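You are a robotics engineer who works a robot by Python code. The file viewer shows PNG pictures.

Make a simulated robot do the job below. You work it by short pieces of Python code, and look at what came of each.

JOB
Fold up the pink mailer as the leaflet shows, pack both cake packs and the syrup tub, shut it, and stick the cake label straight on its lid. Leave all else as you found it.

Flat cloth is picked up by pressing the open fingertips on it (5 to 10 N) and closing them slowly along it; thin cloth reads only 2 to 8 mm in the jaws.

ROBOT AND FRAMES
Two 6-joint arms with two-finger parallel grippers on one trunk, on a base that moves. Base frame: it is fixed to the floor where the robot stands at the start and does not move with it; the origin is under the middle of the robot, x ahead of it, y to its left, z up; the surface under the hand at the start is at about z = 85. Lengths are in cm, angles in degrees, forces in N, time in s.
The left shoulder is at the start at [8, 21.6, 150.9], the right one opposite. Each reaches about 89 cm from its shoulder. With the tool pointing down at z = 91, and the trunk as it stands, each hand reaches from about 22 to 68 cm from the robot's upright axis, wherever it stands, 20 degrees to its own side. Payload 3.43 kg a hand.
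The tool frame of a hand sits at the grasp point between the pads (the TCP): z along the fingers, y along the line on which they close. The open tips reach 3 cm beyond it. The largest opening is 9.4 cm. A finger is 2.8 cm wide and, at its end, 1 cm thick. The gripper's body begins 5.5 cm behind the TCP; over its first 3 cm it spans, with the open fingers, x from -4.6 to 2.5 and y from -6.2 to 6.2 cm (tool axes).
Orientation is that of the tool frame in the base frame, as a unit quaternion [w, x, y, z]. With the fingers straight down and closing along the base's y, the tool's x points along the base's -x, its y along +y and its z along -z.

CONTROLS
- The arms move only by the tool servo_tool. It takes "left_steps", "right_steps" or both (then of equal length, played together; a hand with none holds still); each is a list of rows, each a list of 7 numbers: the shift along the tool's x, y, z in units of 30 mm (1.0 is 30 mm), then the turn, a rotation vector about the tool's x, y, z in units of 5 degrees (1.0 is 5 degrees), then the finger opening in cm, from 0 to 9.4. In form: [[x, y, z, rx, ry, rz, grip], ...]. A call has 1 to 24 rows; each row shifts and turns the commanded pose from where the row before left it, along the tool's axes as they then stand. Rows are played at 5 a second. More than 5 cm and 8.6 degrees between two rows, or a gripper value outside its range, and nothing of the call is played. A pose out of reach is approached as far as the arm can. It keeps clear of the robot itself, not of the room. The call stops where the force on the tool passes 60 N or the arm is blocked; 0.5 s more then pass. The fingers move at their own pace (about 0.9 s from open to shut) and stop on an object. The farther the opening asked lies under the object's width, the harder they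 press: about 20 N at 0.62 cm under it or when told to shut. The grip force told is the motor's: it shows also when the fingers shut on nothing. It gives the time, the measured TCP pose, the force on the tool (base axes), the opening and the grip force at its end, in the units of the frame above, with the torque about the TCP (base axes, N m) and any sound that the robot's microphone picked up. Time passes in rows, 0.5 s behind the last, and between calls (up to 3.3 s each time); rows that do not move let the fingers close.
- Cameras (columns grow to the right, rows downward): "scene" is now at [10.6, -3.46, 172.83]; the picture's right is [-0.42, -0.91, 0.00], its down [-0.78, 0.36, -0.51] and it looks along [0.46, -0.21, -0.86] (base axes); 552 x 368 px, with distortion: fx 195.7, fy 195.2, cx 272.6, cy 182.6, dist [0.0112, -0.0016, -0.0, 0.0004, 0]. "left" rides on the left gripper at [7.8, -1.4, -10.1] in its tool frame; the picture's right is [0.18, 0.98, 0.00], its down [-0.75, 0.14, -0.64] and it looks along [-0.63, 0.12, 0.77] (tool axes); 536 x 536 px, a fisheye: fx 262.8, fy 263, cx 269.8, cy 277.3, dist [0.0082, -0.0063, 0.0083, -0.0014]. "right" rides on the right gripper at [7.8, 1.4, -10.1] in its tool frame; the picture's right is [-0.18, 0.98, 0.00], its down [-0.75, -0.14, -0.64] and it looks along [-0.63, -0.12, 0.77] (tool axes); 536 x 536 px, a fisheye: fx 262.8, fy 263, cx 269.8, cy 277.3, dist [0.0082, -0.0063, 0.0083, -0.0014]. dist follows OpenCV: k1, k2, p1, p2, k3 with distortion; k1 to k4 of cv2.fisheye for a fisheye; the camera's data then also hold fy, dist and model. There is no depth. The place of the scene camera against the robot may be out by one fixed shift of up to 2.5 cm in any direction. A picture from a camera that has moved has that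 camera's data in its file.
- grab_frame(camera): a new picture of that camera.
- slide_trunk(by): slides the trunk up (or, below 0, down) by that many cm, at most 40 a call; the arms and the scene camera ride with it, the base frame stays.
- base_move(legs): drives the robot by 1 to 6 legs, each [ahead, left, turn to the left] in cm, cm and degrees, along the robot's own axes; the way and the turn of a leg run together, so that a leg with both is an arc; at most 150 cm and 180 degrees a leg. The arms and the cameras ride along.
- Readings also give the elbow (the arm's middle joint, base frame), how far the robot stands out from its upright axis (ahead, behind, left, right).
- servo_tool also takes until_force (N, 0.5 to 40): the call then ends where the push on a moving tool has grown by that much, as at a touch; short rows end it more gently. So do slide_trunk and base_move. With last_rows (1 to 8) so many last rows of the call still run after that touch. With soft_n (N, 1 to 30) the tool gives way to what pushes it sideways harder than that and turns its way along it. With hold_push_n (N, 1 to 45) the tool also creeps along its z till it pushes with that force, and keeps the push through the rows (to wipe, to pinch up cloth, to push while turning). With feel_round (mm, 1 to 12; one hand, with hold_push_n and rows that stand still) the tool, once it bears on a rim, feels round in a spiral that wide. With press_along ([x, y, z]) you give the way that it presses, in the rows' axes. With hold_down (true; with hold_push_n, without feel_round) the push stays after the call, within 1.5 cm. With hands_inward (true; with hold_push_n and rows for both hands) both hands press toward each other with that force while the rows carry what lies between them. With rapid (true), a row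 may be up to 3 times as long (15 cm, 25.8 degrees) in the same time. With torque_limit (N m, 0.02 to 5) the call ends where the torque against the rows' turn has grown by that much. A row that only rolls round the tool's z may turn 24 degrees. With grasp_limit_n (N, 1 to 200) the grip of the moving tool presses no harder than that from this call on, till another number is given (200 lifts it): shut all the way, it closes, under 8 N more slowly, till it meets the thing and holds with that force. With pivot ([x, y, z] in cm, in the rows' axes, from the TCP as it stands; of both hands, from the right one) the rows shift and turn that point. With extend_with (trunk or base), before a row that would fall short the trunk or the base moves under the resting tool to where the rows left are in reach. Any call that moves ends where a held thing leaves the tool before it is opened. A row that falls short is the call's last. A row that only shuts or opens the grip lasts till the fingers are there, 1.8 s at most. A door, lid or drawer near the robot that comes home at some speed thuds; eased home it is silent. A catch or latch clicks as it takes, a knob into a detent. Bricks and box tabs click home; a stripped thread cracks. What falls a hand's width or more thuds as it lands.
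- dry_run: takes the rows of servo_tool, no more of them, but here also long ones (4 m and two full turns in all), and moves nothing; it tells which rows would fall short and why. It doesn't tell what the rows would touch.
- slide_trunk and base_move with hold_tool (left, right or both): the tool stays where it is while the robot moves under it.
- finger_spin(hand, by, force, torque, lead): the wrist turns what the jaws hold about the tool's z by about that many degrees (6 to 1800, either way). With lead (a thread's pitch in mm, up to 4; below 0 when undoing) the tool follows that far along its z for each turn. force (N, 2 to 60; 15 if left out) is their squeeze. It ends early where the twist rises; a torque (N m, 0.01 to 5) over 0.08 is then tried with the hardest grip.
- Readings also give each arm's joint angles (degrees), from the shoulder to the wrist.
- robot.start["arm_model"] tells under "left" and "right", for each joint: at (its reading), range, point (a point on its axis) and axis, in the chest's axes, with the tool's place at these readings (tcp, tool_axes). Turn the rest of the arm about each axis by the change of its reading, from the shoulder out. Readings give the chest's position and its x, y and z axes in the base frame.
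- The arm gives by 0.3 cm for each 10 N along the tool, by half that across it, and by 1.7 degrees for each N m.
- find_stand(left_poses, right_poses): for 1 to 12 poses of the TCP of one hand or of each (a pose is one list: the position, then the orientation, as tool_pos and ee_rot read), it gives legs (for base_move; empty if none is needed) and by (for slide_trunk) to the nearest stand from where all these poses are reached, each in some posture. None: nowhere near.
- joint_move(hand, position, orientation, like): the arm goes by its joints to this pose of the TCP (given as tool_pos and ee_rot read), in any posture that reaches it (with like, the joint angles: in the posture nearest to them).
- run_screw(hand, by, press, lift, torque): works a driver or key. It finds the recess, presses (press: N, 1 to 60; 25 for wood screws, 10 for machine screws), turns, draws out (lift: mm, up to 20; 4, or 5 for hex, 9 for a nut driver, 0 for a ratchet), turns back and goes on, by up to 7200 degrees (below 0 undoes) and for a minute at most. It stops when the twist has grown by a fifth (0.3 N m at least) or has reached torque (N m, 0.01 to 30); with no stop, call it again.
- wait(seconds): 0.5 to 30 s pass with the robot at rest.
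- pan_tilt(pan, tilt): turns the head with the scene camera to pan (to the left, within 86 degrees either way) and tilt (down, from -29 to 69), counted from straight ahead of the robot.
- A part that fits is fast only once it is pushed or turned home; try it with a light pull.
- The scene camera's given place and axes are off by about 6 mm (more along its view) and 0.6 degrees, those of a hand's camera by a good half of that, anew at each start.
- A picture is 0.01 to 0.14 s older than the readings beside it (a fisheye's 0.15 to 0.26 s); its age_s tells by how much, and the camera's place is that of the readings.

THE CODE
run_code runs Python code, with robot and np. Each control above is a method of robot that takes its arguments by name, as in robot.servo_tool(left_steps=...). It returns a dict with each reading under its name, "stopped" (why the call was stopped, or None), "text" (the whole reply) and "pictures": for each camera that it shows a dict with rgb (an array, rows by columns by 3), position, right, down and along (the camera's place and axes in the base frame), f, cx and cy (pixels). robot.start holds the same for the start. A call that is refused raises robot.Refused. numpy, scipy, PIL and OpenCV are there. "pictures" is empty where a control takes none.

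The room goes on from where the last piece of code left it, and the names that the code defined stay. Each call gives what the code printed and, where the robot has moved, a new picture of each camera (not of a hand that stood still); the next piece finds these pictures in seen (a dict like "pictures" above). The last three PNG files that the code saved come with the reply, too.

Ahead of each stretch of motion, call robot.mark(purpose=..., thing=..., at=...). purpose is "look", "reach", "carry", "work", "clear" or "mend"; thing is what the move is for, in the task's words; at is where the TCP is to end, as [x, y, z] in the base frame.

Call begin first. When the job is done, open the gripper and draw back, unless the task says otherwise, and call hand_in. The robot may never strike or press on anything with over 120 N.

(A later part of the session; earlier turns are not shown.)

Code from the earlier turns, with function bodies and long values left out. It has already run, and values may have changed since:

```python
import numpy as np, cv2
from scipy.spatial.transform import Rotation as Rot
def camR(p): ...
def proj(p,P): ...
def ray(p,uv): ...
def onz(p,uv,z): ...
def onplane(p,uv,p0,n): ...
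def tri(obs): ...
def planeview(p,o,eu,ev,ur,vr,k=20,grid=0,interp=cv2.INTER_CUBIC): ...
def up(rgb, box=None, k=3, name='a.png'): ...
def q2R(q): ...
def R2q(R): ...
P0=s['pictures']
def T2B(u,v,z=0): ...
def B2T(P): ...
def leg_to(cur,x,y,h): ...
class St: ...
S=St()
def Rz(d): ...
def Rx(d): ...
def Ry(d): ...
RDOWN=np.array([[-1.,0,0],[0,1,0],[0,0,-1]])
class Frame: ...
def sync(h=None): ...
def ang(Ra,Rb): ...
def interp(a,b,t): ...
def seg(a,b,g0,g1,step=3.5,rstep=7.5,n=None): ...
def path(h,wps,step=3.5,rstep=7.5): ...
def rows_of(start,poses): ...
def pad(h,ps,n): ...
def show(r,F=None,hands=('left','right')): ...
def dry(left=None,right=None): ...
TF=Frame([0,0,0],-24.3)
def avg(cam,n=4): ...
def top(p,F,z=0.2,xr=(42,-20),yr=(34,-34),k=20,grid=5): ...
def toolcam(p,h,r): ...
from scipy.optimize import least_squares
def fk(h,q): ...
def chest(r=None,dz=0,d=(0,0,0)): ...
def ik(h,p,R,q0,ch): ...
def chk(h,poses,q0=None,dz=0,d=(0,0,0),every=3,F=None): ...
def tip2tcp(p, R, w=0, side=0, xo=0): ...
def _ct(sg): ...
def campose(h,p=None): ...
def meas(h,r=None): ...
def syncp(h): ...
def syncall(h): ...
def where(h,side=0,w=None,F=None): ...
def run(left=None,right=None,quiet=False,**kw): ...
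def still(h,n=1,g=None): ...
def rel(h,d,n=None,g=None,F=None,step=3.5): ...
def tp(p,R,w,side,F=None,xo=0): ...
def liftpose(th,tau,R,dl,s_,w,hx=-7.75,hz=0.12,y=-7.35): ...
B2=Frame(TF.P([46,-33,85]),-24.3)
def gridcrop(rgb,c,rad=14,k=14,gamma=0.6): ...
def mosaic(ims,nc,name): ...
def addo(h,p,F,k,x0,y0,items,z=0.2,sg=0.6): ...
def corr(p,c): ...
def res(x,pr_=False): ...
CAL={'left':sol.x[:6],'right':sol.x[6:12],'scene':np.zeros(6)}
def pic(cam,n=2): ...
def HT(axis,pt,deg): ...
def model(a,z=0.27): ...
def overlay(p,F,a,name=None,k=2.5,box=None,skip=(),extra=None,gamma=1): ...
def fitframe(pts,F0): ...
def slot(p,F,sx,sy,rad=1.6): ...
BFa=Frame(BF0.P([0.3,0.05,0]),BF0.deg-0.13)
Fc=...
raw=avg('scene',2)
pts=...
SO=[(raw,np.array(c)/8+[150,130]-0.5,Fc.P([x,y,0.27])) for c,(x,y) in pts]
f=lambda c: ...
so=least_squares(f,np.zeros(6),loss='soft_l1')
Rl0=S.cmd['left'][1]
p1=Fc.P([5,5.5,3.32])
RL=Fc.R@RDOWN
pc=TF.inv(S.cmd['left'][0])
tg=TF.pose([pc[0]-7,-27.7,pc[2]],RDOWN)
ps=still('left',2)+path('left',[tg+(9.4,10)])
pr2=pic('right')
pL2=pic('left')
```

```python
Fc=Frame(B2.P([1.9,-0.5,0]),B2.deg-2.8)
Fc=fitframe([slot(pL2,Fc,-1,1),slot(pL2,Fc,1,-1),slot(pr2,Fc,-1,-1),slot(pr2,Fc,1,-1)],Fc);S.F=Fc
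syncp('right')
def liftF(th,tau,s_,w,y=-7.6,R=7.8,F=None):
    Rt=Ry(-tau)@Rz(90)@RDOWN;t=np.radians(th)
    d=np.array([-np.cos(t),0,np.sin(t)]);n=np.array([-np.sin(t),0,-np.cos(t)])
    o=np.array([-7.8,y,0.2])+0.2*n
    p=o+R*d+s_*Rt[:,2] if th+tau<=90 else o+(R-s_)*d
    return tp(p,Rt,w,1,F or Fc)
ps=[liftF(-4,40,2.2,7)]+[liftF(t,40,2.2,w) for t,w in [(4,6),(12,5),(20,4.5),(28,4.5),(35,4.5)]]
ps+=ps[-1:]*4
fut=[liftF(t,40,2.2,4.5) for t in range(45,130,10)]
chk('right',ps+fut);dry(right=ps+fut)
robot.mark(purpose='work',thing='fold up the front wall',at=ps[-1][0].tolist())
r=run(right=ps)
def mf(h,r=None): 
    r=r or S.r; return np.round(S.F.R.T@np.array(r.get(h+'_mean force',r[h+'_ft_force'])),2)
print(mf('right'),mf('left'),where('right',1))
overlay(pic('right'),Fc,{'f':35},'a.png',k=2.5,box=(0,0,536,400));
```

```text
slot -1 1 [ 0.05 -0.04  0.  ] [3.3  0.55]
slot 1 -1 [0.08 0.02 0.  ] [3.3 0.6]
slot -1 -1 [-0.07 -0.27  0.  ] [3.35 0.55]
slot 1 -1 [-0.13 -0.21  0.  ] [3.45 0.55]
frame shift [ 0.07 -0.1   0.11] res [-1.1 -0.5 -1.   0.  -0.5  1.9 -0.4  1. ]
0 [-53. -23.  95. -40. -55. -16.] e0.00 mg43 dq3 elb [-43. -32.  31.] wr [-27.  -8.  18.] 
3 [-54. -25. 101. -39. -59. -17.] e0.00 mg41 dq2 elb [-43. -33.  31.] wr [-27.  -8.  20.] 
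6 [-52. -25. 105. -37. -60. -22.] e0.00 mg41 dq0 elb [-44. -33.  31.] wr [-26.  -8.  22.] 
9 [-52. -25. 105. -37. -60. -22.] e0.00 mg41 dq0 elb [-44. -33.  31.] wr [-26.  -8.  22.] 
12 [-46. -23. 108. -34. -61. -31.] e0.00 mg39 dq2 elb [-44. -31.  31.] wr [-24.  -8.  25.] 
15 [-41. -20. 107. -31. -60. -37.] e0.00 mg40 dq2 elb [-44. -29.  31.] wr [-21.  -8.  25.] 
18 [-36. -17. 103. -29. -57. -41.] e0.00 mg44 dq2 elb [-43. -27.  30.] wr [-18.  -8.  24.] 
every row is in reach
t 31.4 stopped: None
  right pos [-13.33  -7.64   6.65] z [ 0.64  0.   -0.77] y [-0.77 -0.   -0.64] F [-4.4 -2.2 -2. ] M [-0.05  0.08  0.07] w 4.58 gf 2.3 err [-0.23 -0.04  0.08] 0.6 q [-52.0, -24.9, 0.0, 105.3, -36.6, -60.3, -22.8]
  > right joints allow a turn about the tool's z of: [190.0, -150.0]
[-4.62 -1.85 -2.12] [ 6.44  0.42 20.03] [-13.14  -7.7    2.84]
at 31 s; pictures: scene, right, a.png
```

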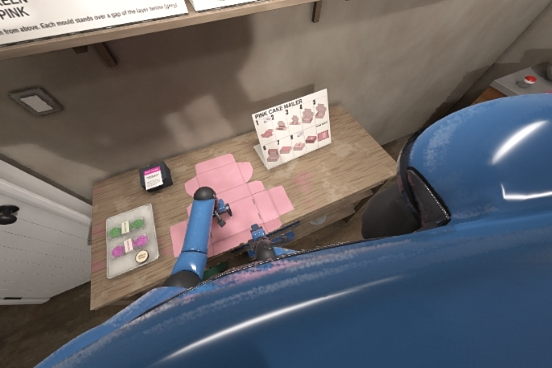

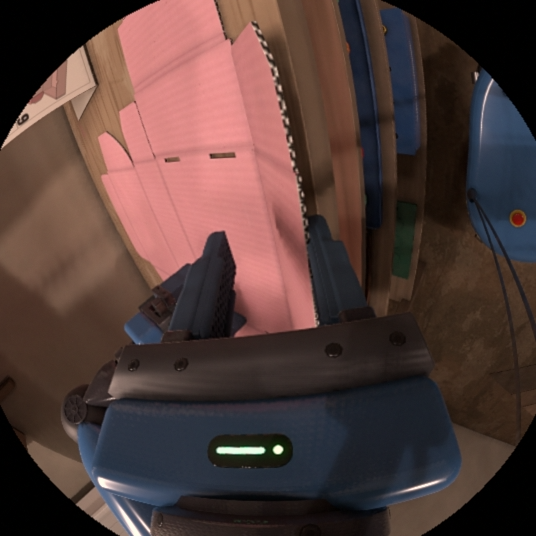

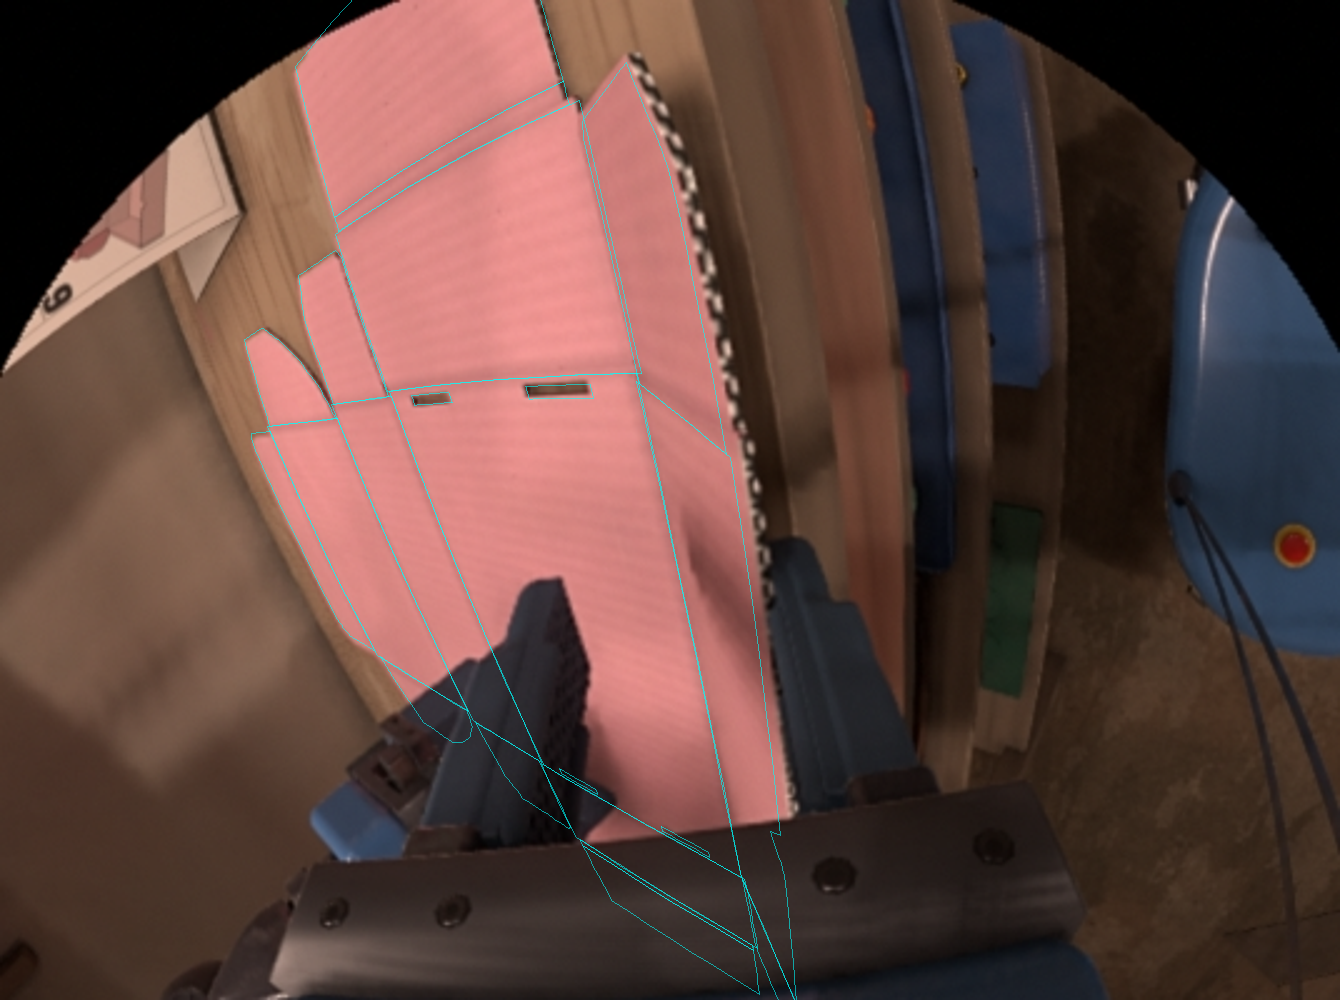

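```python
ps=[liftF(t,40,2.2,4.5) for t in (45,56,67,78,89,99,108,115)]
ps+=ps[-1:]*2
robot.mark(purpose='work',thing='fold up the front wall',at=ps[-1][0].tolist())
r=run(right=ps)
print(mf('right'),mf('left'),where('right',1))
overlay(pic('right'),Fc,{'f':115},'a.png',k=2.5,box=(0,0,536,400));
```

```text
t 33.5 stopped: None
  right pos [-5.94 -7.55  9.38] z [ 0.64  0.   -0.77] y [-0.77 -0.   -0.64] F [-3.6 -0.6  2.3] M [0.   0.1  0.03] w 4.5 gf 0.7 err [-0.12  0.05  0.28] 0.4 q [-37.4, -18.0, 0.0, 105.4, -28.6, -58.2, -41.3]
  > right joints allow a turn about the tool's z of: [210.0, -130.0]
[-3.29 -0.74  2.24] [ 6.85 -0.12 19.68] [-5.61 -7.59  5.44]
at 34 s; pictures: scene, right, a.png
```

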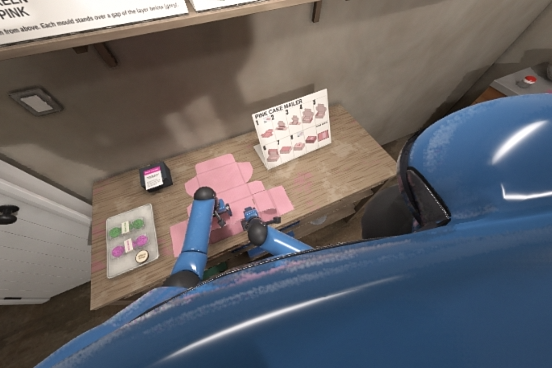

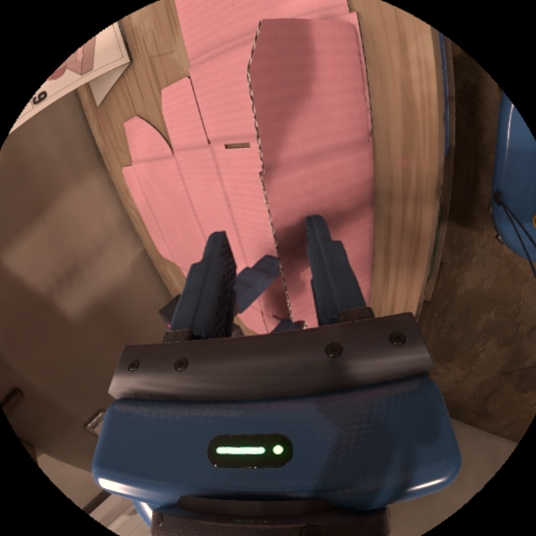

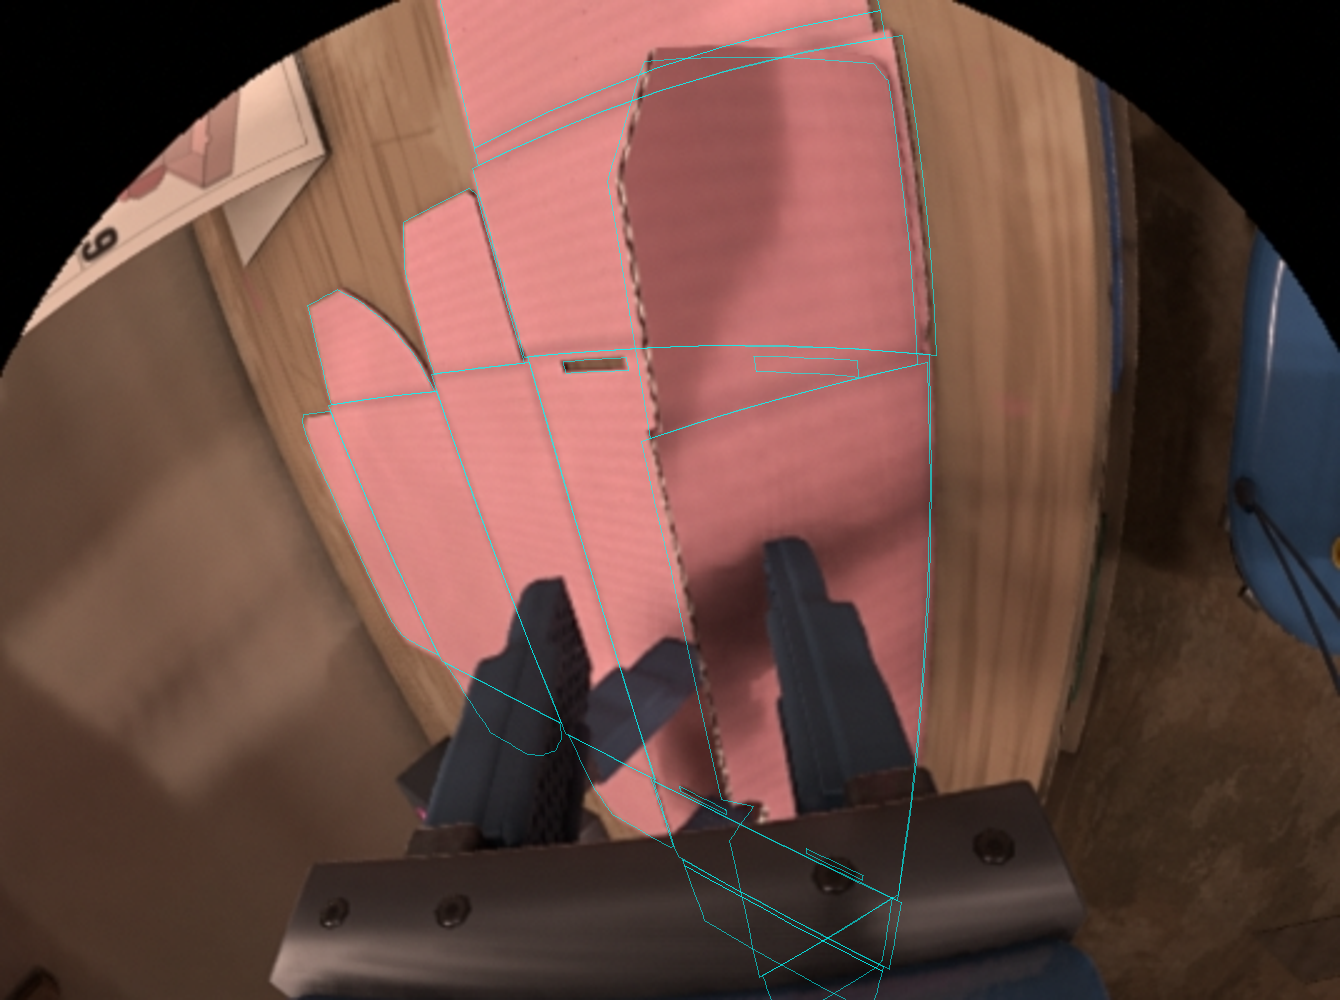

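```python
ps=[liftF(t,40,2.2,4.5) for t in (104,93,82)]
ps+=ps[-1:]*2
robot.mark(purpose='work',thing='ease off the front wall',at=ps[-1][0].tolist())
r=run(right=ps)
print(mf('right'),mf('left'),where('right',1))
overlay(pic('right'),Fc,{'f':90},'a.png',k=2.5,box=(0,0,536,400));
```

```text
t 35.2 stopped: None
  right pos [-9.1  -7.64  9.65] z [ 0.64  0.   -0.77] y [-0.77 -0.   -0.64] F [-0.6  0.  -0.7] M [-0.01  0.05 -0.03] w 4.52 gf 0.7 err [-0.11 -0.04  0.19] 0.3 q [-43.1, -21.9, 0.0, 108.7, -31.5, -60.4, -35.2]
  > right joints allow a turn about the tool's z of: [200.0, -130.0]
[-1.05  0.23  0.03] [ 5.82 -0.24 20.42] [-8.93 -7.69  5.79]
at 35 s; pictures: scene, right, a.png
```

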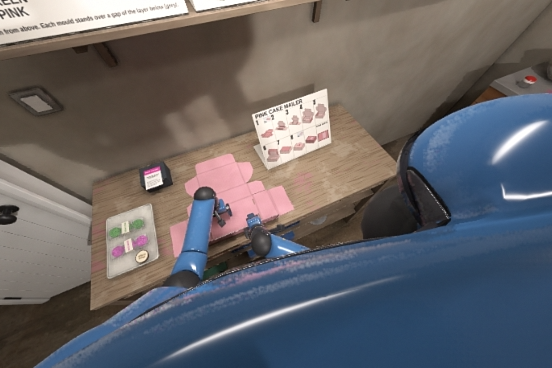

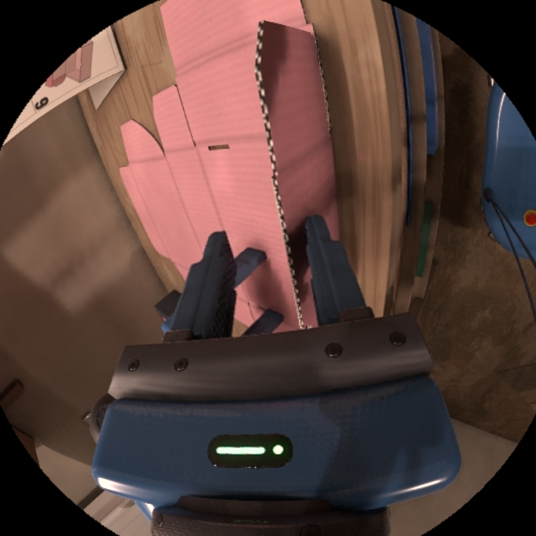

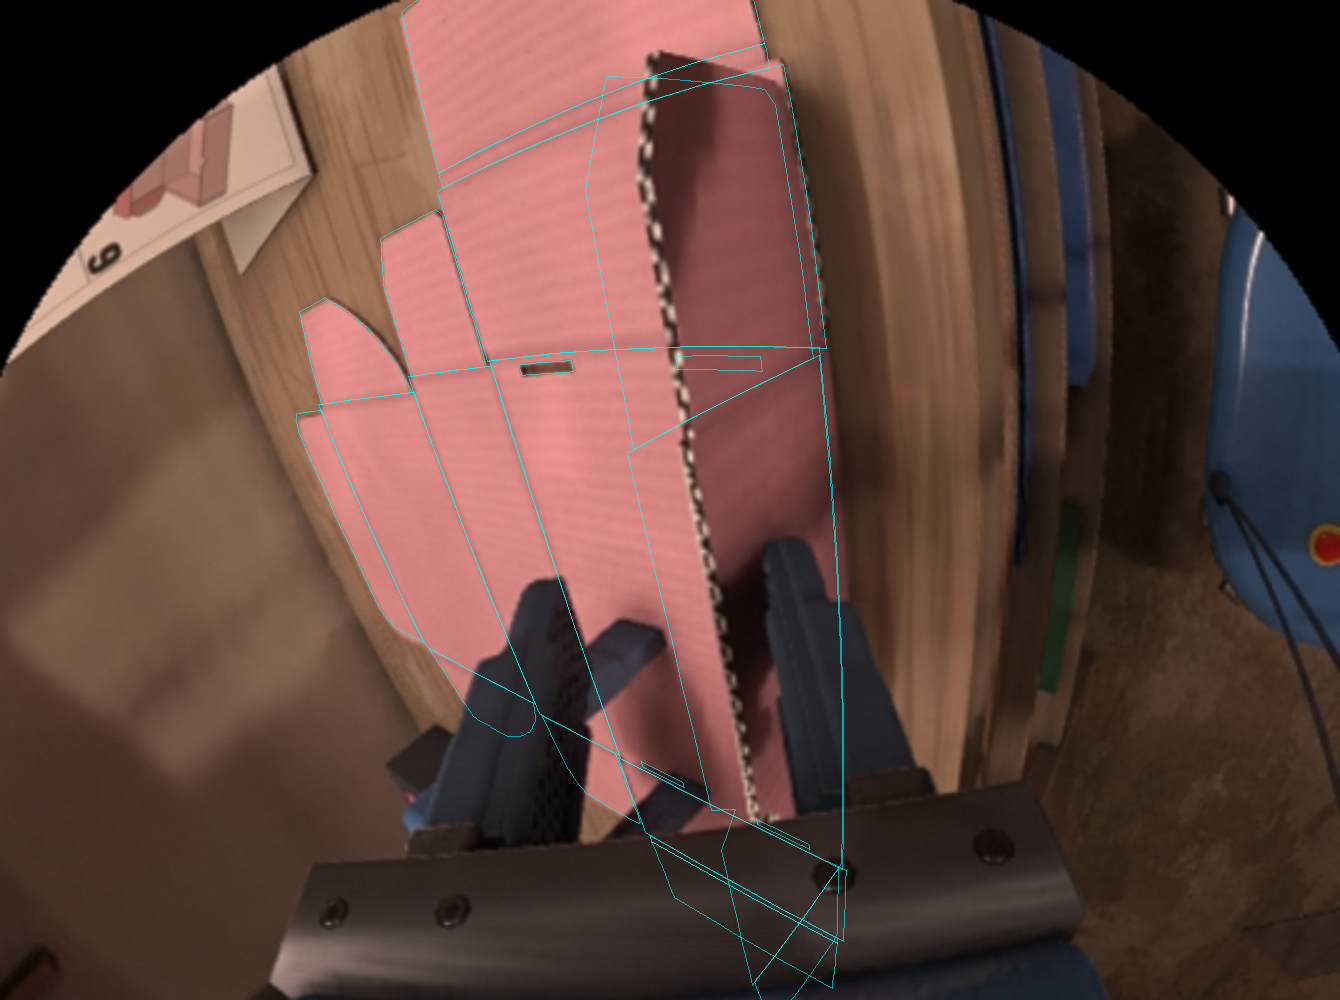

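```python
ps=[liftF(t,40,2.2,4.5) for t in (95,108,120,131,140)]
ps+=ps[-1:]*2
robot.mark(purpose='work',thing='crease the front wall',at=ps[-1][0].tolist())
r=run(right=ps)
print(mf('right'),mf('left'),where('right',1))
overlay(pic('right'),Fc,{'f':140},'a.png',k=2,box=(0,0,536,400));
ps=[liftF(t,40,2.2,4.5) for t in (128,114,100,90,82)]
ps+=ps[-1:]*2
robot.mark(purpose='clear',thing='ease off the front wall',at=ps[-1][0].tolist())
r=run(right=ps)
print(mf('right'),mf('left'),where('right',1))
overlay(pic('right'),Fc,{'f':90},'b.png',k=2.5,box=(0,0,536,400));
```

```text
t 36.7 stopped: None
  right pos [-4.02 -7.62  8.22] z [ 0.64  0.   -0.77] y [-0.77 -0.   -0.64] F [-2.2 -3.1  4.8] M [-0.05  0.06  0.  ] w 4.44 gf 0.1 err [-0.18 -0.02  0.52] 0.3 q [-34.9, -15.5, 0.0, 101.2, -28.0, -55.6, -43.0]
  > right joints allow a turn about the tool's z of: [210.0, -130.0]
[-2.69 -1.97  5.31] [ 6.25 -0.16 20.1 ] [-3.93 -7.58  4.4 ]
t 38.2 stopped: None
  right pos [-9.14 -7.59  9.74] z [ 0.64  0.   -0.77] y [-0.77 -0.   -0.64] F [-0.3 -0.  -0.5] M [ 0.   -0.02  0.01] w 4.49 gf 0.0 err [-0.15  0.01  0.28] 0.3 q [-43.3, -22.0, 0.0, 109.0, -31.6, -60.8, -35.0]
  > right joints allow a turn about the tool's z of: [200.0, -130.0]
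[-0.26  0.06  0.06] [ 5.21 -0.52 20.49] [-8.88 -7.68  6.  ]
at 38 s; pictures: scene, a.png, b.png
```

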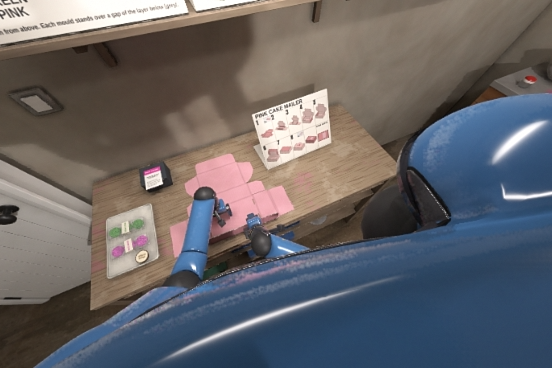

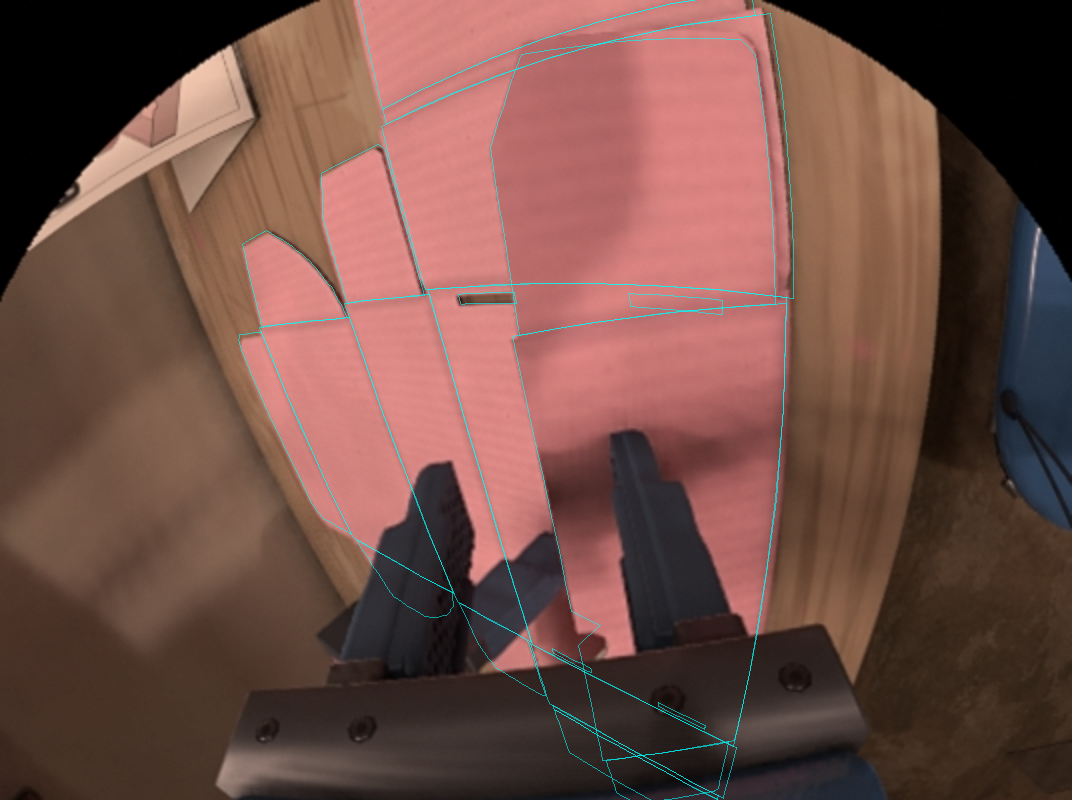

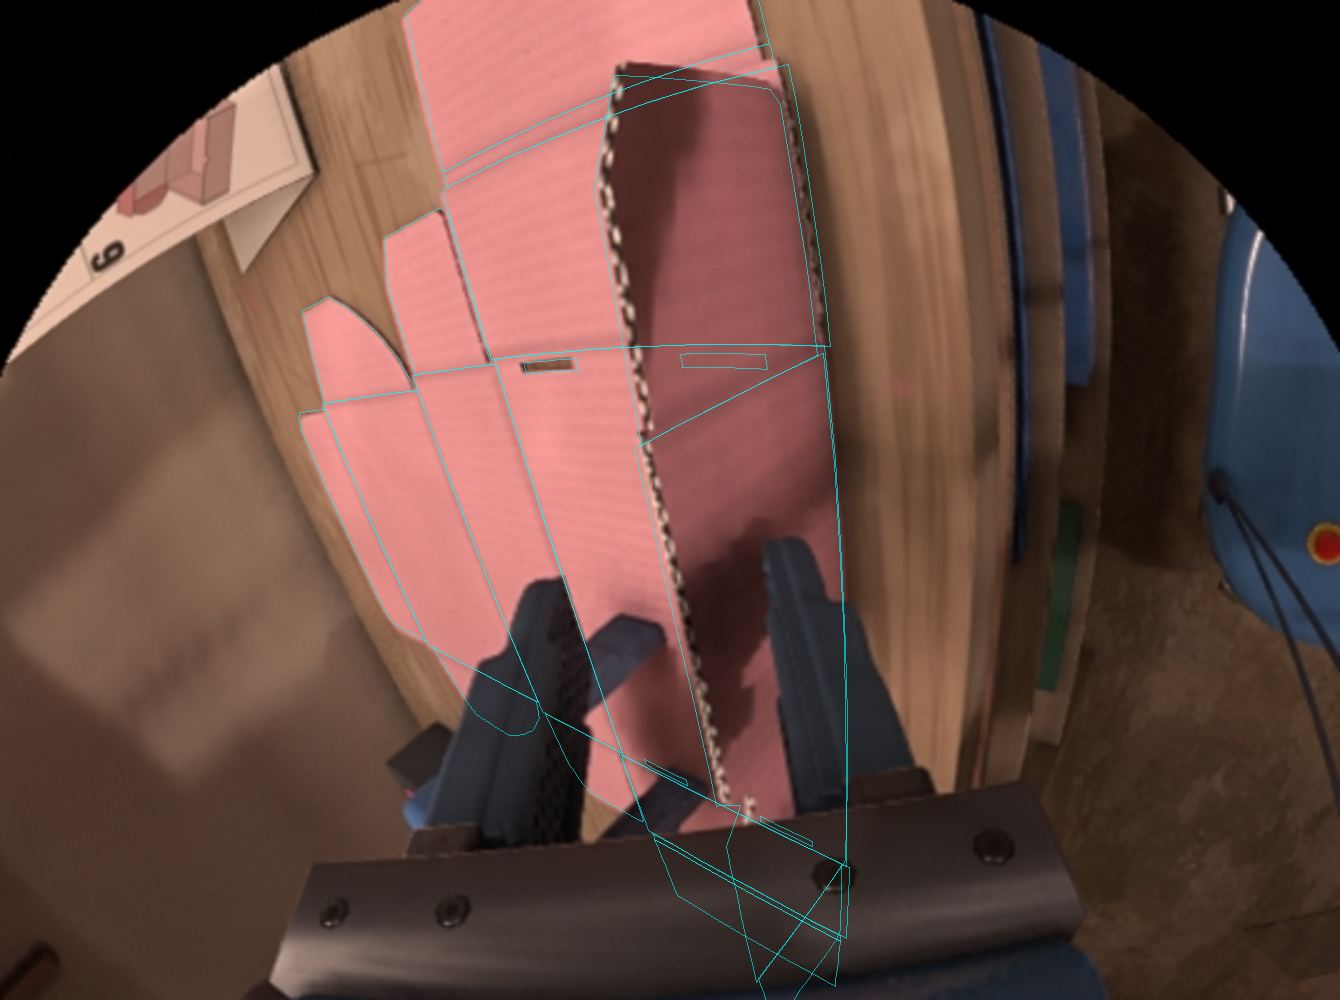

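```python
open('col.py','w').write('''
from matplotlib.path import Path as MPath
''') if False else None
open('col.py','w').write('''
def gboxes(h,w):
    sg=-1 if h=='left' else 1
    B={}
    for s,n in ((1,'f+'),(-1,'f-')):
        y=sorted([s*w/2,s*(w/2+1.0)]);B[n]=([-1.4,y[0],0.2],[1.4,y[1],3.0])
        y=sorted([s*w/2,s*(w/2+1.55)]);B[n+'u']=([-1.4,y[0],-5.5],[1.4,y[1],0.2])
    B['body']=([-4.6,-6.3,-8.5],[2.5,6.3,-5.5]);B['body2']=([-4.6,-6.5,-13],[3.2,6.5,-8.5])
    B['cam']=([6.2,sg*1.45-1.9,-13.2],[10.3,sg*1.45+1.9,-9.0]);B['stalk']=([3,-1,-16],[8.5,1,-12])
    B['wrist']=([-4.2,-4.2,-24.7],[4.2,4.2,-13])
    return B
def dense(X,step=0.5):
    o=X[0];n=np.zeros(3)
    for i in range(1,len(X)-1): n+=np.cross(X[i]-o,X[i+1]-o)
    n/=np.linalg.norm(n);a=X[1]-o;a/=np.linalg.norm(a);b=np.cross(n,a)
    Q=np.c_[(X-o)@a,(X-o)@b].astype(np.float32)
    E=np.vstack([np.linspace(X[i],X[(i+1)%len(X)],int(np.linalg.norm(X[i]-X[(i+1)%len(X)])/0.25)+2) for i in range(len(X))])
    g=np.stack(np.meshgrid(np.arange(Q[:,0].min(),Q[:,0].max(),step),np.arange(Q[:,1].min(),Q[:,1].max(),step)),-1).reshape(-1,2)
    ins=np.array([cv2.pointPolygonTest(Q,(float(x),float(y)),False)>0 for x,y in g],bool)
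    return np.vstack([E,o+g[ins,:1]*a+g[ins,1:]*b])
_D={}
def panels(a):
    global _D
    flat=model({},z=0.15);cur=model(a,z=0.15);out={}
    for n in flat:
        if n[0]=='s': continue
        if n not in _D: _D[n]=dense(flat[n])
        A=flat[n];Bq=cur[n];ca,cb=A.mean(0),Bq.mean(0)
        R=Rot.align_vectors(Bq-cb,A-ca)[0].as_matrix();out[n]=(_D[n]-ca)@R.T+cb
    return out
def boxpts(lo,hi,step=1.0):
    g=[np.linspace(lo[i],hi[i],int((hi[i]-lo[i])/step)+2) for i in range(3)]
    P=np.stack(np.meshgrid(*g),-1).reshape(-1,3)
    m=np.any((P==np.array(lo))|(P==np.array(hi)),1);return P[m]
def obstacles():
    O={}
    O['tray']=TF.P(boxpts([44,0.3,85],[73,20.5,86.5]));O['packs']=TF.P(boxpts([44.5,3,85],[68,19,90]))
    O['disp']=TF.P(boxpts([76,-11.5,85],[92,0.5,95.5]))
    t=np.linspace(0,1,30)[:,None,None];w=np.linspace(0,1,43)[None,:,None]
    O['leaf']=TF.P((np.array([66.3,-59.7,85])+t*np.array([15,0.7,25.8])+w*np.array([2,-42,0])).reshape(-1,3))
    O['table']=TF.P(boxpts([35.6,-80,82],[96,27,85],1.0))
    return O
OBS=obstacles()
def sdf(P,lo,hi):
    c=(np.array(lo)+hi)/2;e=(np.array(hi)-lo)/2;q=np.abs(P-c)-e
    return np.linalg.norm(np.maximum(q,0),axis=1)+np.minimum(q.max(1),0)
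def clear(h,pose,a=None,F=None,thr=1.2,other=None,T=None):
    F=F or S.F;p,R,w=pose;G=gboxes(h,w);items=dict(OBS)
    if a is not None:
        for n,X in panels(a).items():
            if T is not None: X=X@T[:3,:3].T+T[:3,3]
            items[n]=F.P(X)
    if other is not None:
        oh='left' if h=='right' else 'right'
        items['other']=np.vstack([boxpts(*b) for b in gboxes(oh,other[2]).values()])@other[1].T+other[0]
    out=[]
    for n,X in items.items():
        Q=(X-p)@R;Q=Q[np.abs(Q-[0,0,-10]).max(1)<19]
        if not len(Q): continue
        ds={g:sdf(Q,*b).min()-(0.15 if n not in OBS and n!='other' else 0) for g,b in G.items()}
        for grp in (lambda g:g[0]=='f',lambda g:g[0]!='f'):
            g=min([g for g in ds if grp(g)],key=ds.get)
            if ds[g]<thr: out.append('%s:%s %.1f'%(n,g,ds[g]))
    return out
def toolR(z,x):
    z=np.array(z,float);z/=np.linalg.norm(z);x=np.array(x,float);x=x-z*(x@z);x/=np.linalg.norm(x);return np.array([x,np.cross(z,x),z]).T
def dirv(head,el): 
    a,e=np.radians(head),np.radians(el);return np.array([np.cos(a)*np.cos(e),np.sin(a)*np.cos(e),-np.sin(e)])
''')
exec(open('col.py').read())
B3=Frame(TF.P([39.5,-33,85]),-24.3)
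def backpose(th,head,el,r=14,y=10.5,mode='top',off=None,F=None):
    t=np.radians(th);d=np.array([np.cos(t),0,np.sin(t)]);n=np.array([np.sin(t),0,-np.cos(t)])
    R=toolR(dirv(head,el),[0,0,1] if mode=='top' else [-1,0,0])
    off=1.4*abs(R[:,0]@n)+1.0*abs(R[:,1]@n)+0.15 if off is None else off
    return tp(np.array([7.8,y,0.15])+r*d+off*n,R,0,0,F or B3)
for dz in (-10,-16):
  for mode in ('top',):
    print('dz',dz,mode)
    seq=[(18,-68,22),(30,-72,22),(50,-80,22),(70,-88,22),(90,-92,22),(115,-92,22),(140,-92,22)]
    ps=[backpose(*x,mode=mode) for x in seq]
    chk('left',ps,q0=[10,20,0,60,70,-90,90],dz=dz,every=1,F=B3)
for x,p in zip(seq,ps): print(x,clear('left',p,{'f':89,'b':x[0]},B3))
```

```text
dz -10 top
0 [ 12.  17.  60.  70. -76.  81.] e0.00 mg39 dq14 elb [-16.  24.  22.] wr [13. 31. 12.] 
1 [ 13.  17.  66.  69. -82.  85.] e0.00 mg33 dq6 elb [-16.  24.  22.] wr [14. 31. 15.] 
2 [ 14.  16.  74.  68. -93.  89.] e0.00 mg22 dq11 elb [-17.  24.  22.] wr [14. 32. 19.] 
3 [  14.   14.   82.   69. -104.   91.] e0.00 mg11 dq10 elb [-18.  24.  22.] wr [13. 32. 22.] 
4 [  16.    9.   92.   70. -110.   94.] e0.00 mg5 dq10 elb [-21.  24.  21.] wr [10. 32. 23.] 
5 [  18.    0.  101.   71. -113.   93.] e0.00 mg2 dq9 elb [-26.  22.  20.] wr [ 4. 32. 22.] 
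6 [  21.   -8.  104.   69. -113.   87.] e0.00 mg2 dq8 elb [-31.  21.  20.] wr [-1. 32. 19.] BAD
dz -16 top
0 [ 12.  14.  75.  68. -81.  93.] e0.00 mg34 dq15 elb [-18.  24.  16.] wr [13. 31. 12.] 
1 [ 13.  15.  79.  68. -87.  96.] e0.00 mg28 dq6 elb [-17.  24.  16.] wr [14. 31. 15.] 
2 [ 14.  16.  85.  69. -97.  99.] e0.00 mg18 dq11 elb [-17.  24.  16.] wr [14. 32. 19.] 
3 [  14.   15.   92.   72. -107.  101.] e0.00 mg8 dq10 elb [-17.  24.  16.] wr [13. 32. 22.] 
4 [  16.   10.  101.   74. -113.  104.] e0.00 mg2 dq9 elb [-20.  24.  15.] wr [10. 32. 23.] BAD
5 [  18.    2.  110.   75. -116.  105.] e0.00 mg-1 dq9 elb [-25.  23.  14.] wr [ 4. 32. 22.] BAD
6 [  21.   -7.  114.   73. -117.   98.] e0.00 mg-2 dq9 elb [-30.  21.  14.] wr [-1. 32. 19.] BAD
(18, -68, 22) ['lid:f+ -0.5', 'ebL:body -0.4', 'dL:f+u -0.9']
(30, -72, 22) ['lid:f+ -0.5', 'ebL:body 1.0', 'dL:f-u -0.9', 'dL:body 1.1']
(50, -80, 22) ['lid:f+ -0.3', 'dL:f+u -0.9', 'dL:body -0.1']
(70, -88, 22) ['lid:f+ -0.2', 'dL:f+u -0.9', 'dL:body -0.5']
(90, -92, 22) ['lid:f+ 0.0', 'dL:f+u -0.4', 'dL:body -0.5']
(115, -92, 22) ['lid:f+ 0.0', 'dL:f+ 0.0', 'dL:body -0.3']
(140, -92, 22) ['lid:f+ 0.0', 'dL:f+ 0.0', 'dL:body 0.7']
at 38 s; pictures: none, as the robot has not moved
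```

```python
robot.mark(purpose='reach',thing='front wall of the pink mailer',at=Fc.P([-7.8,-7.6,7]).tolist())
r=robot.slide_trunk(by=-10,hold_tool='both');S.r=r;show(r)
syncp('right')
RR=Rz(90)@RDOWN
pr2=pic('right');pL2=pic('left')
Fc=fitframe([slot(pL2,Fc,-1,1),slot(pL2,Fc,1,-1),slot(pr2,Fc,1,-1)],Fc);S.F=Fc
ps=path('right',[tp([-7.8,-7.6,6.0],Ry(-18)@RR,4.0,0,Fc),tp([-7.8,-7.6,4.0],RR,2.5,0,Fc)])
chk('right',ps)
for p in ps: print(clear('right',p,{'f':89},Fc,other=S.cmd['left']+(9.4,)))
```

```text
t 40.3 stopped: None
  left pos [2.19 6.05 3.36] z [ 0.01 -0.   -1.  ] y [-0.04  1.   -0.  ] F [ 1.3 -0.6 21.4] M [ 0.13  0.12 -0.05] w 9.33 gf 0.1 err [-0.21  0.2   0.1 ] 0.4 q [-21.4, 12.7, 0.0, 88.2, -0.1, -100.7, 21.5]
  right pos [-9.22 -7.74  9.88] z [ 0.64  0.   -0.77] y [-0.77 -0.   -0.64] F [-0.2  0.4  0. ] M [-0.01 -0.   -0.01] w 4.49 gf 0.0 err [-0.24 -0.14  0.42] 0.3 q [-43.3, -22.2, 0.0, 127.2, -28.0, -76.4, -44.7]
slot -1 1 [-0.18 -0.12  0.  ] [3.35 0.55]
slot 1 -1 [ 0.12 -0.15  0.  ] [3.4 0.6]
slot 1 -1 [0.28 0.02 0.  ] [3.4 0.6]
frame shift [-0.03 -0.08  0.71] res [-0.3 -0.   1.   0.1  0.9 -0.6]
0 [-39. -19. 127. -21. -83. -51.] e0.00 mg20 dq7 elb [-44. -28.  20.] wr [-20.  -7.  27.] 
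3 [ -29.   -9.  121.   -6. -102.  -61.] e0.00 mg13 dq5 elb [-39. -23.  19.] wr [-13.  -8.  28.] 
5 [ -25.   -2.  113.    0. -111.  -63.] e0.00 mg4 dq4 elb [-35. -21.  19.] wr [-8. -8. 28.] 
['f:f+ 1.1']
[]
[]
['f:f- 0.7']
['f:f-u 0.9']
['f:f+u 1.0']
at 40 s; pictures: scene
```

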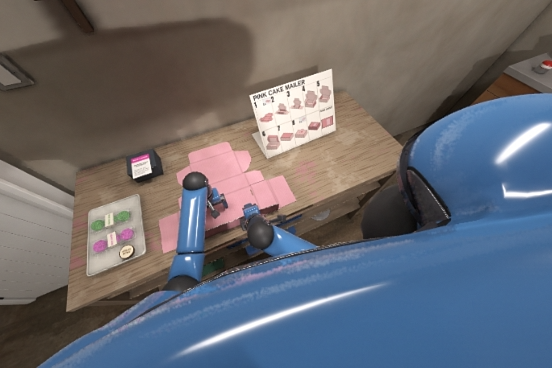

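```python
Rp=Rx(18)@RR
pin=[-7.8,-6.5,4.3]
ps=path('right',[tp([-7.9,-7.0,6.0],Ry(-18)@Rx(9)@RR,4.2,0,Fc),tp(pin,Rp,2.5,0,Fc)])
for p in ps: print(clear('right',p,{'f':89},Fc,other=S.cmd['left']+(9.4,)))
pullp=seg(ps[-1][:2],tp(pin,Rp,0,0,B3)[:2],0,0,n=6)
def tilted(a): return HT([0,-1,0],[35.65-39.5,0,0],a)
def applyT(T,pose,F):
    p=F.inv(pose[0]);R=F.R.T@pose[1];return F.pose(T[:3,:3]@p+T[:3,3],T[:3,:3]@R)+(pose[2],)
see=[applyT(tilted(a),pullp[-1],B3) for a in (3,7,11,14,17)]
chk('right',ps+pullp+see,F=B3)
def backpose(th,head,el,r=17,y=12,off=None,F=None):
    t=np.radians(th);d=np.array([np.cos(t),0,np.sin(t)]);n=np.array([np.sin(t),0,-np.cos(t)])
    R=toolR(dirv(head,el),[0,0,1])
    off=1.4*abs(R[:,0]@n)+1.0*abs(R[:,1]@n)+0.15 if off is None else off
    return tp(np.array([7.8,y,0.15])+r*d+off*n,R,0,0,F or B3)
Re=toolR(dirv(-72,22),[0,0,1])
pre=tp([21.5,21,4.2],Re,0,0,B3);ent=tp([24.3,12,2.6],Re,0,0,B3)
syncp('left')
up1=(S.cmd['left'][0]+[0,0,5],S.cmd['left'][1],6,2)
mid=tp([16,18,9],toolR(dirv(-50,52),[-0.6,-0.8,0]),2,0,B3)
Lp=path('left',[up1,mid,pre]);print(len(Lp))
chk('left',Lp+[ent],F=B3)
for p in Lp: print(clear('left',p,{'f':89},B3),end=' ')
print(clear('left',pre,{'f':89},B3,T=tilted(17)),clear('left',ent,{'f':89},B3,T=tilted(17)))
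```

```text
['f:f+ 1.1']
[]
[]
[]
['f:f-u 0.6']
['f:f-u 0.9']
['f:f+u 1.0']
0 [-39. -21. 128. -20. -79. -51.] e0.00 mg19 dq8 elb [-37. -28.  21.] wr [-13.  -8.  26.] 
3 [-26. -15. 126.  -0. -92. -64.] e0.00 mg21 dq6 elb [-35. -24.  20.] wr [ -7. -11.  28.] 
6 [ -14.   -6.  116.   18. -104.  -68.] e0.00 mg11 dq6 elb [-30. -22.  19.] wr [  0. -14.  27.] 
9 [ -17.  -12.  121.   18. -103.  -67.] e0.00 mg12 dq2 elb [-34. -23.  20.] wr [ -4. -14.  27.] 
12 [ -20.  -18.  126.   17. -101.  -65.] e0.00 mg14 dq2 elb [-37. -25.  20.] wr [ -8. -14.  27.] 
15 [-25. -27. 130.  12. -86. -65.] e0.00 mg17 dq6 elb [-42. -27.  22.] wr [-13. -14.  25.] 
17 [-29. -31. 130.   8. -76. -64.] e0.00 mg17 dq5 elb [-43. -29.  23.] wr [-15. -14.  24.] 
21
0 [ -22.   14.   92.    0. -105.   22.] e0.00 mg10 dq5 elb [-19.  17.  22.] wr [11.  5. 26.] 
3 [ -14.   12.  100.    8. -107.   27.] e0.00 mg8 dq4 elb [-19.  19.  21.] wr [11. 11. 29.] 
6 [  -2.    8.  105.   19. -100.   35.] e0.00 mg15 dq4 elb [-21.  21.  20.] wr [ 9. 20. 29.] 
9 [  9.   5. 106.  30. -93.  42.] e0.00 mg22 dq4 elb [-23.  22.  20.] wr [ 7. 27. 28.] 
12 [ 15.   8.  97.  40. -92.  52.] e0.00 mg23 dq5 elb [-21.  24.  21.] wr [ 9. 32. 25.] 
15 [ 20.  14.  82.  50. -93.  62.] e0.00 mg22 dq5 elb [-18.  25.  22.] wr [12. 36. 21.] 
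18 [ 23.  21.  63.  60. -92.  70.] e0.00 mg23 dq7 elb [-15.  28.  23.] wr [14. 40. 17.] 
21 [ 14.  28.  43.  70. -79.  73.] e0.00 mg36 dq11 elb [-10.  26.  25.] wr [18. 33. 11.] 
[] [] [] [] [] [] [] [] [] [] [] [] [] [] [] [] [] [] [] [] ['packs:body2 -0.1'] ['packs:body2 -0.1'] ['dL:f+u 0.9', 'dL:body 0.4']
at 40 s; pictures: none, as the robot has not moved
```

```python
ps=path('right',[tp([-8.0,-7.0,6.0],Ry(-18)@Rx(9)@RR,4.2,0,Fc),tp([-7.85,-6.5,4.3],Rp,2.0,0,Fc)])
robot.mark(purpose='reach',thing='front wall of the pink mailer',at=ps[-1][0].tolist())
r=run(right=ps,quiet=True)
print(where('right'))
overlay(pic('right'),Fc,{'f':89},'a.png',k=2.5,box=(0,0,536,400));
```

```text
[-7.92 -6.41  4.16]
at 42 s; pictures: scene, right, a.png
```

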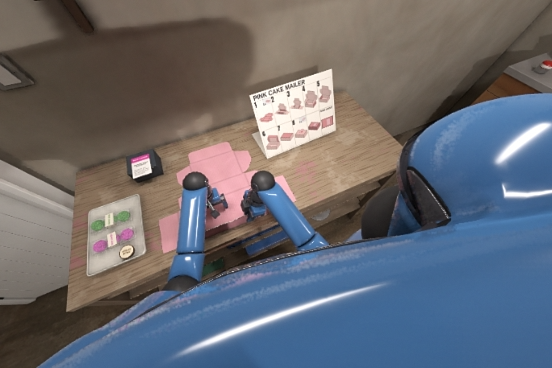

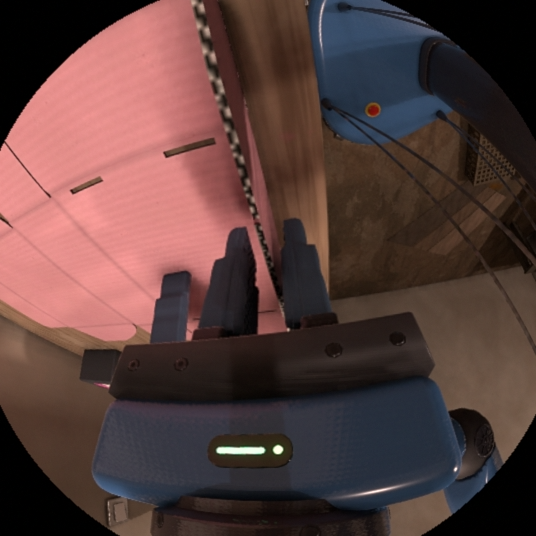

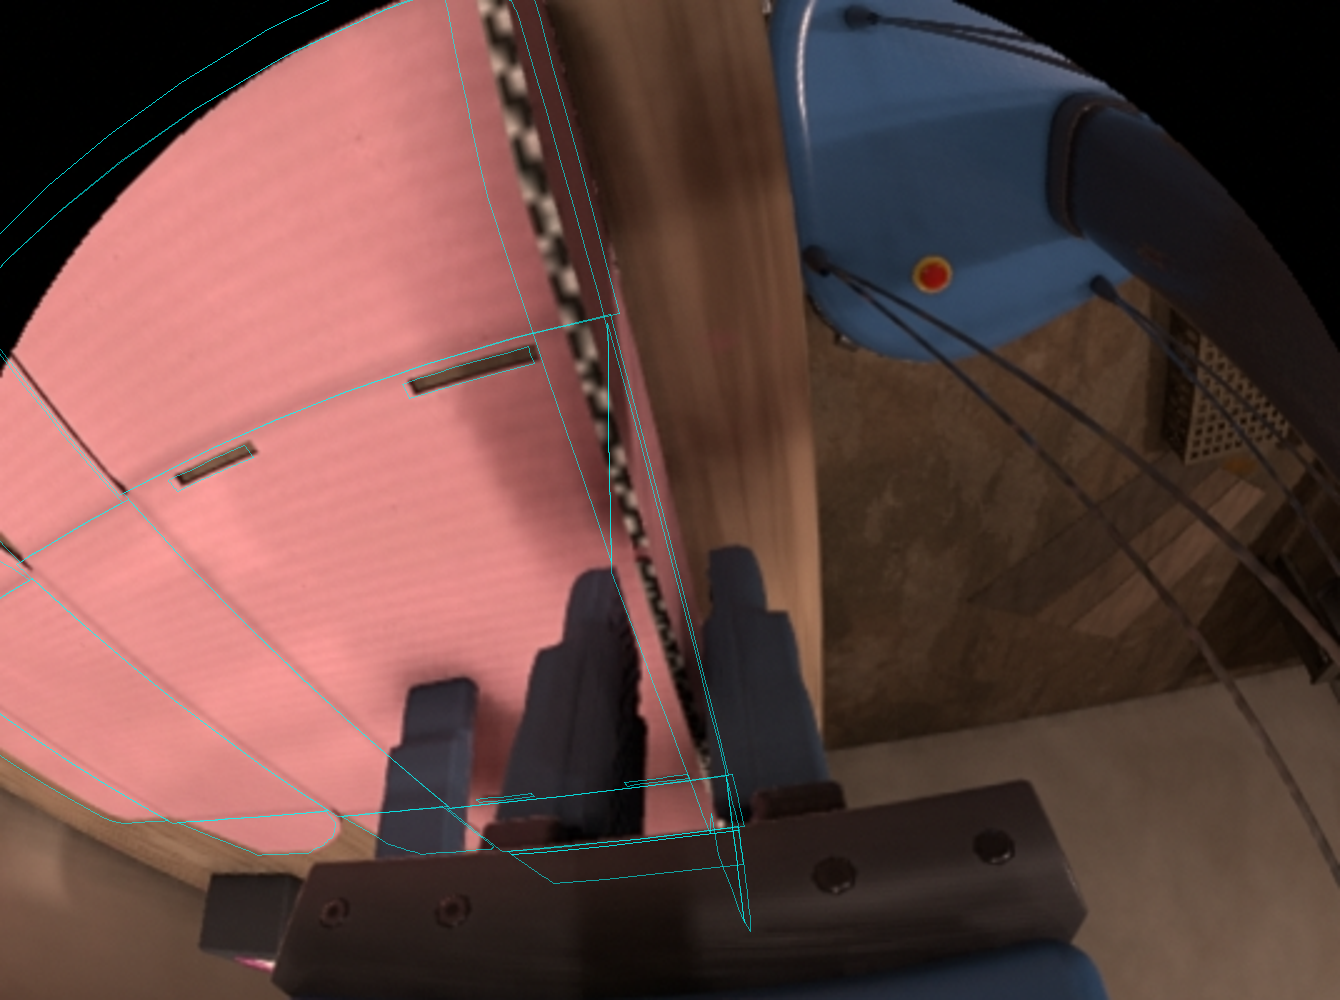

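```python
pq=pic('right')
Fc=fitframe([slot(pq,Fc,-1,-1),slot(pq,Fc,1,-1),slot(pL2,Fc,-1,1)],Fc);S.F=Fc
for c in [(487,20),(617,557)]:
    X=Fc.inv(onz(pq,np.array(c)/2.5-0.5,85+7.7));print('top inner edge',X.round(2))
for c in [(822,250),(822,700)]: print(TF.inv(onz(pq,np.array(c)/2.5-0.5,85)).round(2))
robot.mark(purpose='reach',thing='pinch the front wall',at=S.cmd['right'][0].tolist())
r=run(right=still('right',1,0),grasp_limit_n=15)
```

```text
slot -1 -1 [-0.17 -0.05  0.  ] [3.3  0.55]
slot 1 -1 [-0.28 -0.07  0.  ] [3.3  0.55]
slot -1 1 [-0.02  0.03  0.  ] [3.4  0.55]
frame shift [-0.11 -0.04 -0.43] res [ 0.7  0.5 -0.8  0.4 -0.4 -0.2]
top inner edge [ -8.1  -18.83   7.7 ]
top inner edge [ -7.7  -12.01   7.7 ]
[ 34.89 -46.16  85.  ]
[ 35.63 -26.92  85.  ]
t 43.1 stopped: None
  right pos [-7.75 -7.41  7.11] z [-0.    0.31 -0.95] y [-1.   -0.01 -0.  ] F [-0.8 -0.3  2. ] M [ 0.02  0.03 -0.09] w 0.71 gf 15.1 err [-0.06  0.04 -0.04] 0.2 q [-14.6, -6.3, 0.0, 115.7, 17.9, -103.6, -68.7]
  > right joints allow a turn about the tool's z of: [240.0, -100.0]
at 43 s; pictures: scene, right
```

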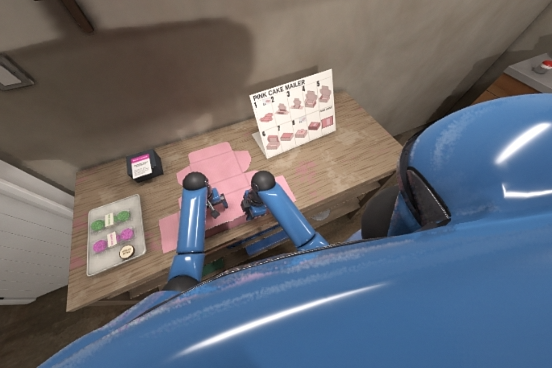

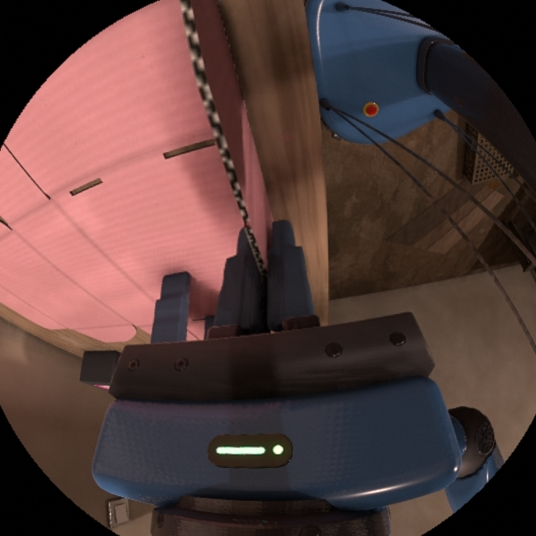

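```python
syncp('left');syncp('right')
pinF=(Fc.inv(S.cmd['right'][0]),Fc.R.T@S.cmd['right'][1])
pullp=still('right',3)+path('right',[B3.pose(*pinF)+(0,10)])
up1=(S.cmd['left'][0]+[0,0,5.5],S.cmd['left'][1],6,2)
mid=tp([15,17,9.5],toolR(dirv(-50,54),[-0.6,-0.8,0]),2,0,B3)
pre=tp([20,20,5.5],toolR(dirv(-70,28),[0,0,1]),0,0,B3)
Lp=path('left',[up1,mid,pre],rstep=8);print(len(Lp))
for p in Lp: print(clear('left',p,{'f':89},B3),end=' ')
print(clear('left',pre,{'f':89},B3,T=tilted(17)))
robot.mark(purpose='carry',thing='pink mailer to the table edge',at=pullp[-1][0].tolist())
S.F=B3
r=run(left=Lp,right=pullp)
pr2=pic('right');pL2=pic('left')
overlay(pr2,B3,{'f':90},'a.png',k=2.5,box=(0,0,536,400));overlay(pL2,B3,{'f':90},'b.png',k=2.5,box=(0,0,536,400));
```

```text
19
[] [] [] [] [] [] [] [] [] [] [] [] [] [] [] [] [] [] [] []
t 47.9 stopped: None
  left pos [18.86 22.72  5.92] z [ 0.3  -0.83 -0.47] y [-0.94 -0.34 -0.  ] F [ 0.1  0.4 -0.1] M [ 0.01 -0.   -0.02] w 0.0 gf 15.1 err [-0.23  0.23 -0.99] 0.2 q [23.7, 18.2, 0.0, 65.7, 61.8, -90.2, 82.9]
  right pos [-7.6  -7.36  7.07] z [-0.    0.31 -0.95] y [-1.   -0.01 -0.  ] F [ 0.8 -0.2  1. ] M [ 0.02 -0.05 -0.01] w 0.7 gf 15.0 err [0.12 0.04 0.1 ] 0.2 q [-20.4, -18.3, 0.0, 126.2, 17.2, -101.1, -65.9]
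  > left joints allow a turn about the tool's z of: [250.0, -90.0]
  > right joints allow a turn about the tool's z of: [230.0, -100.0]
at 48 s; pictures: scene, right, left, a.png, b.png
```

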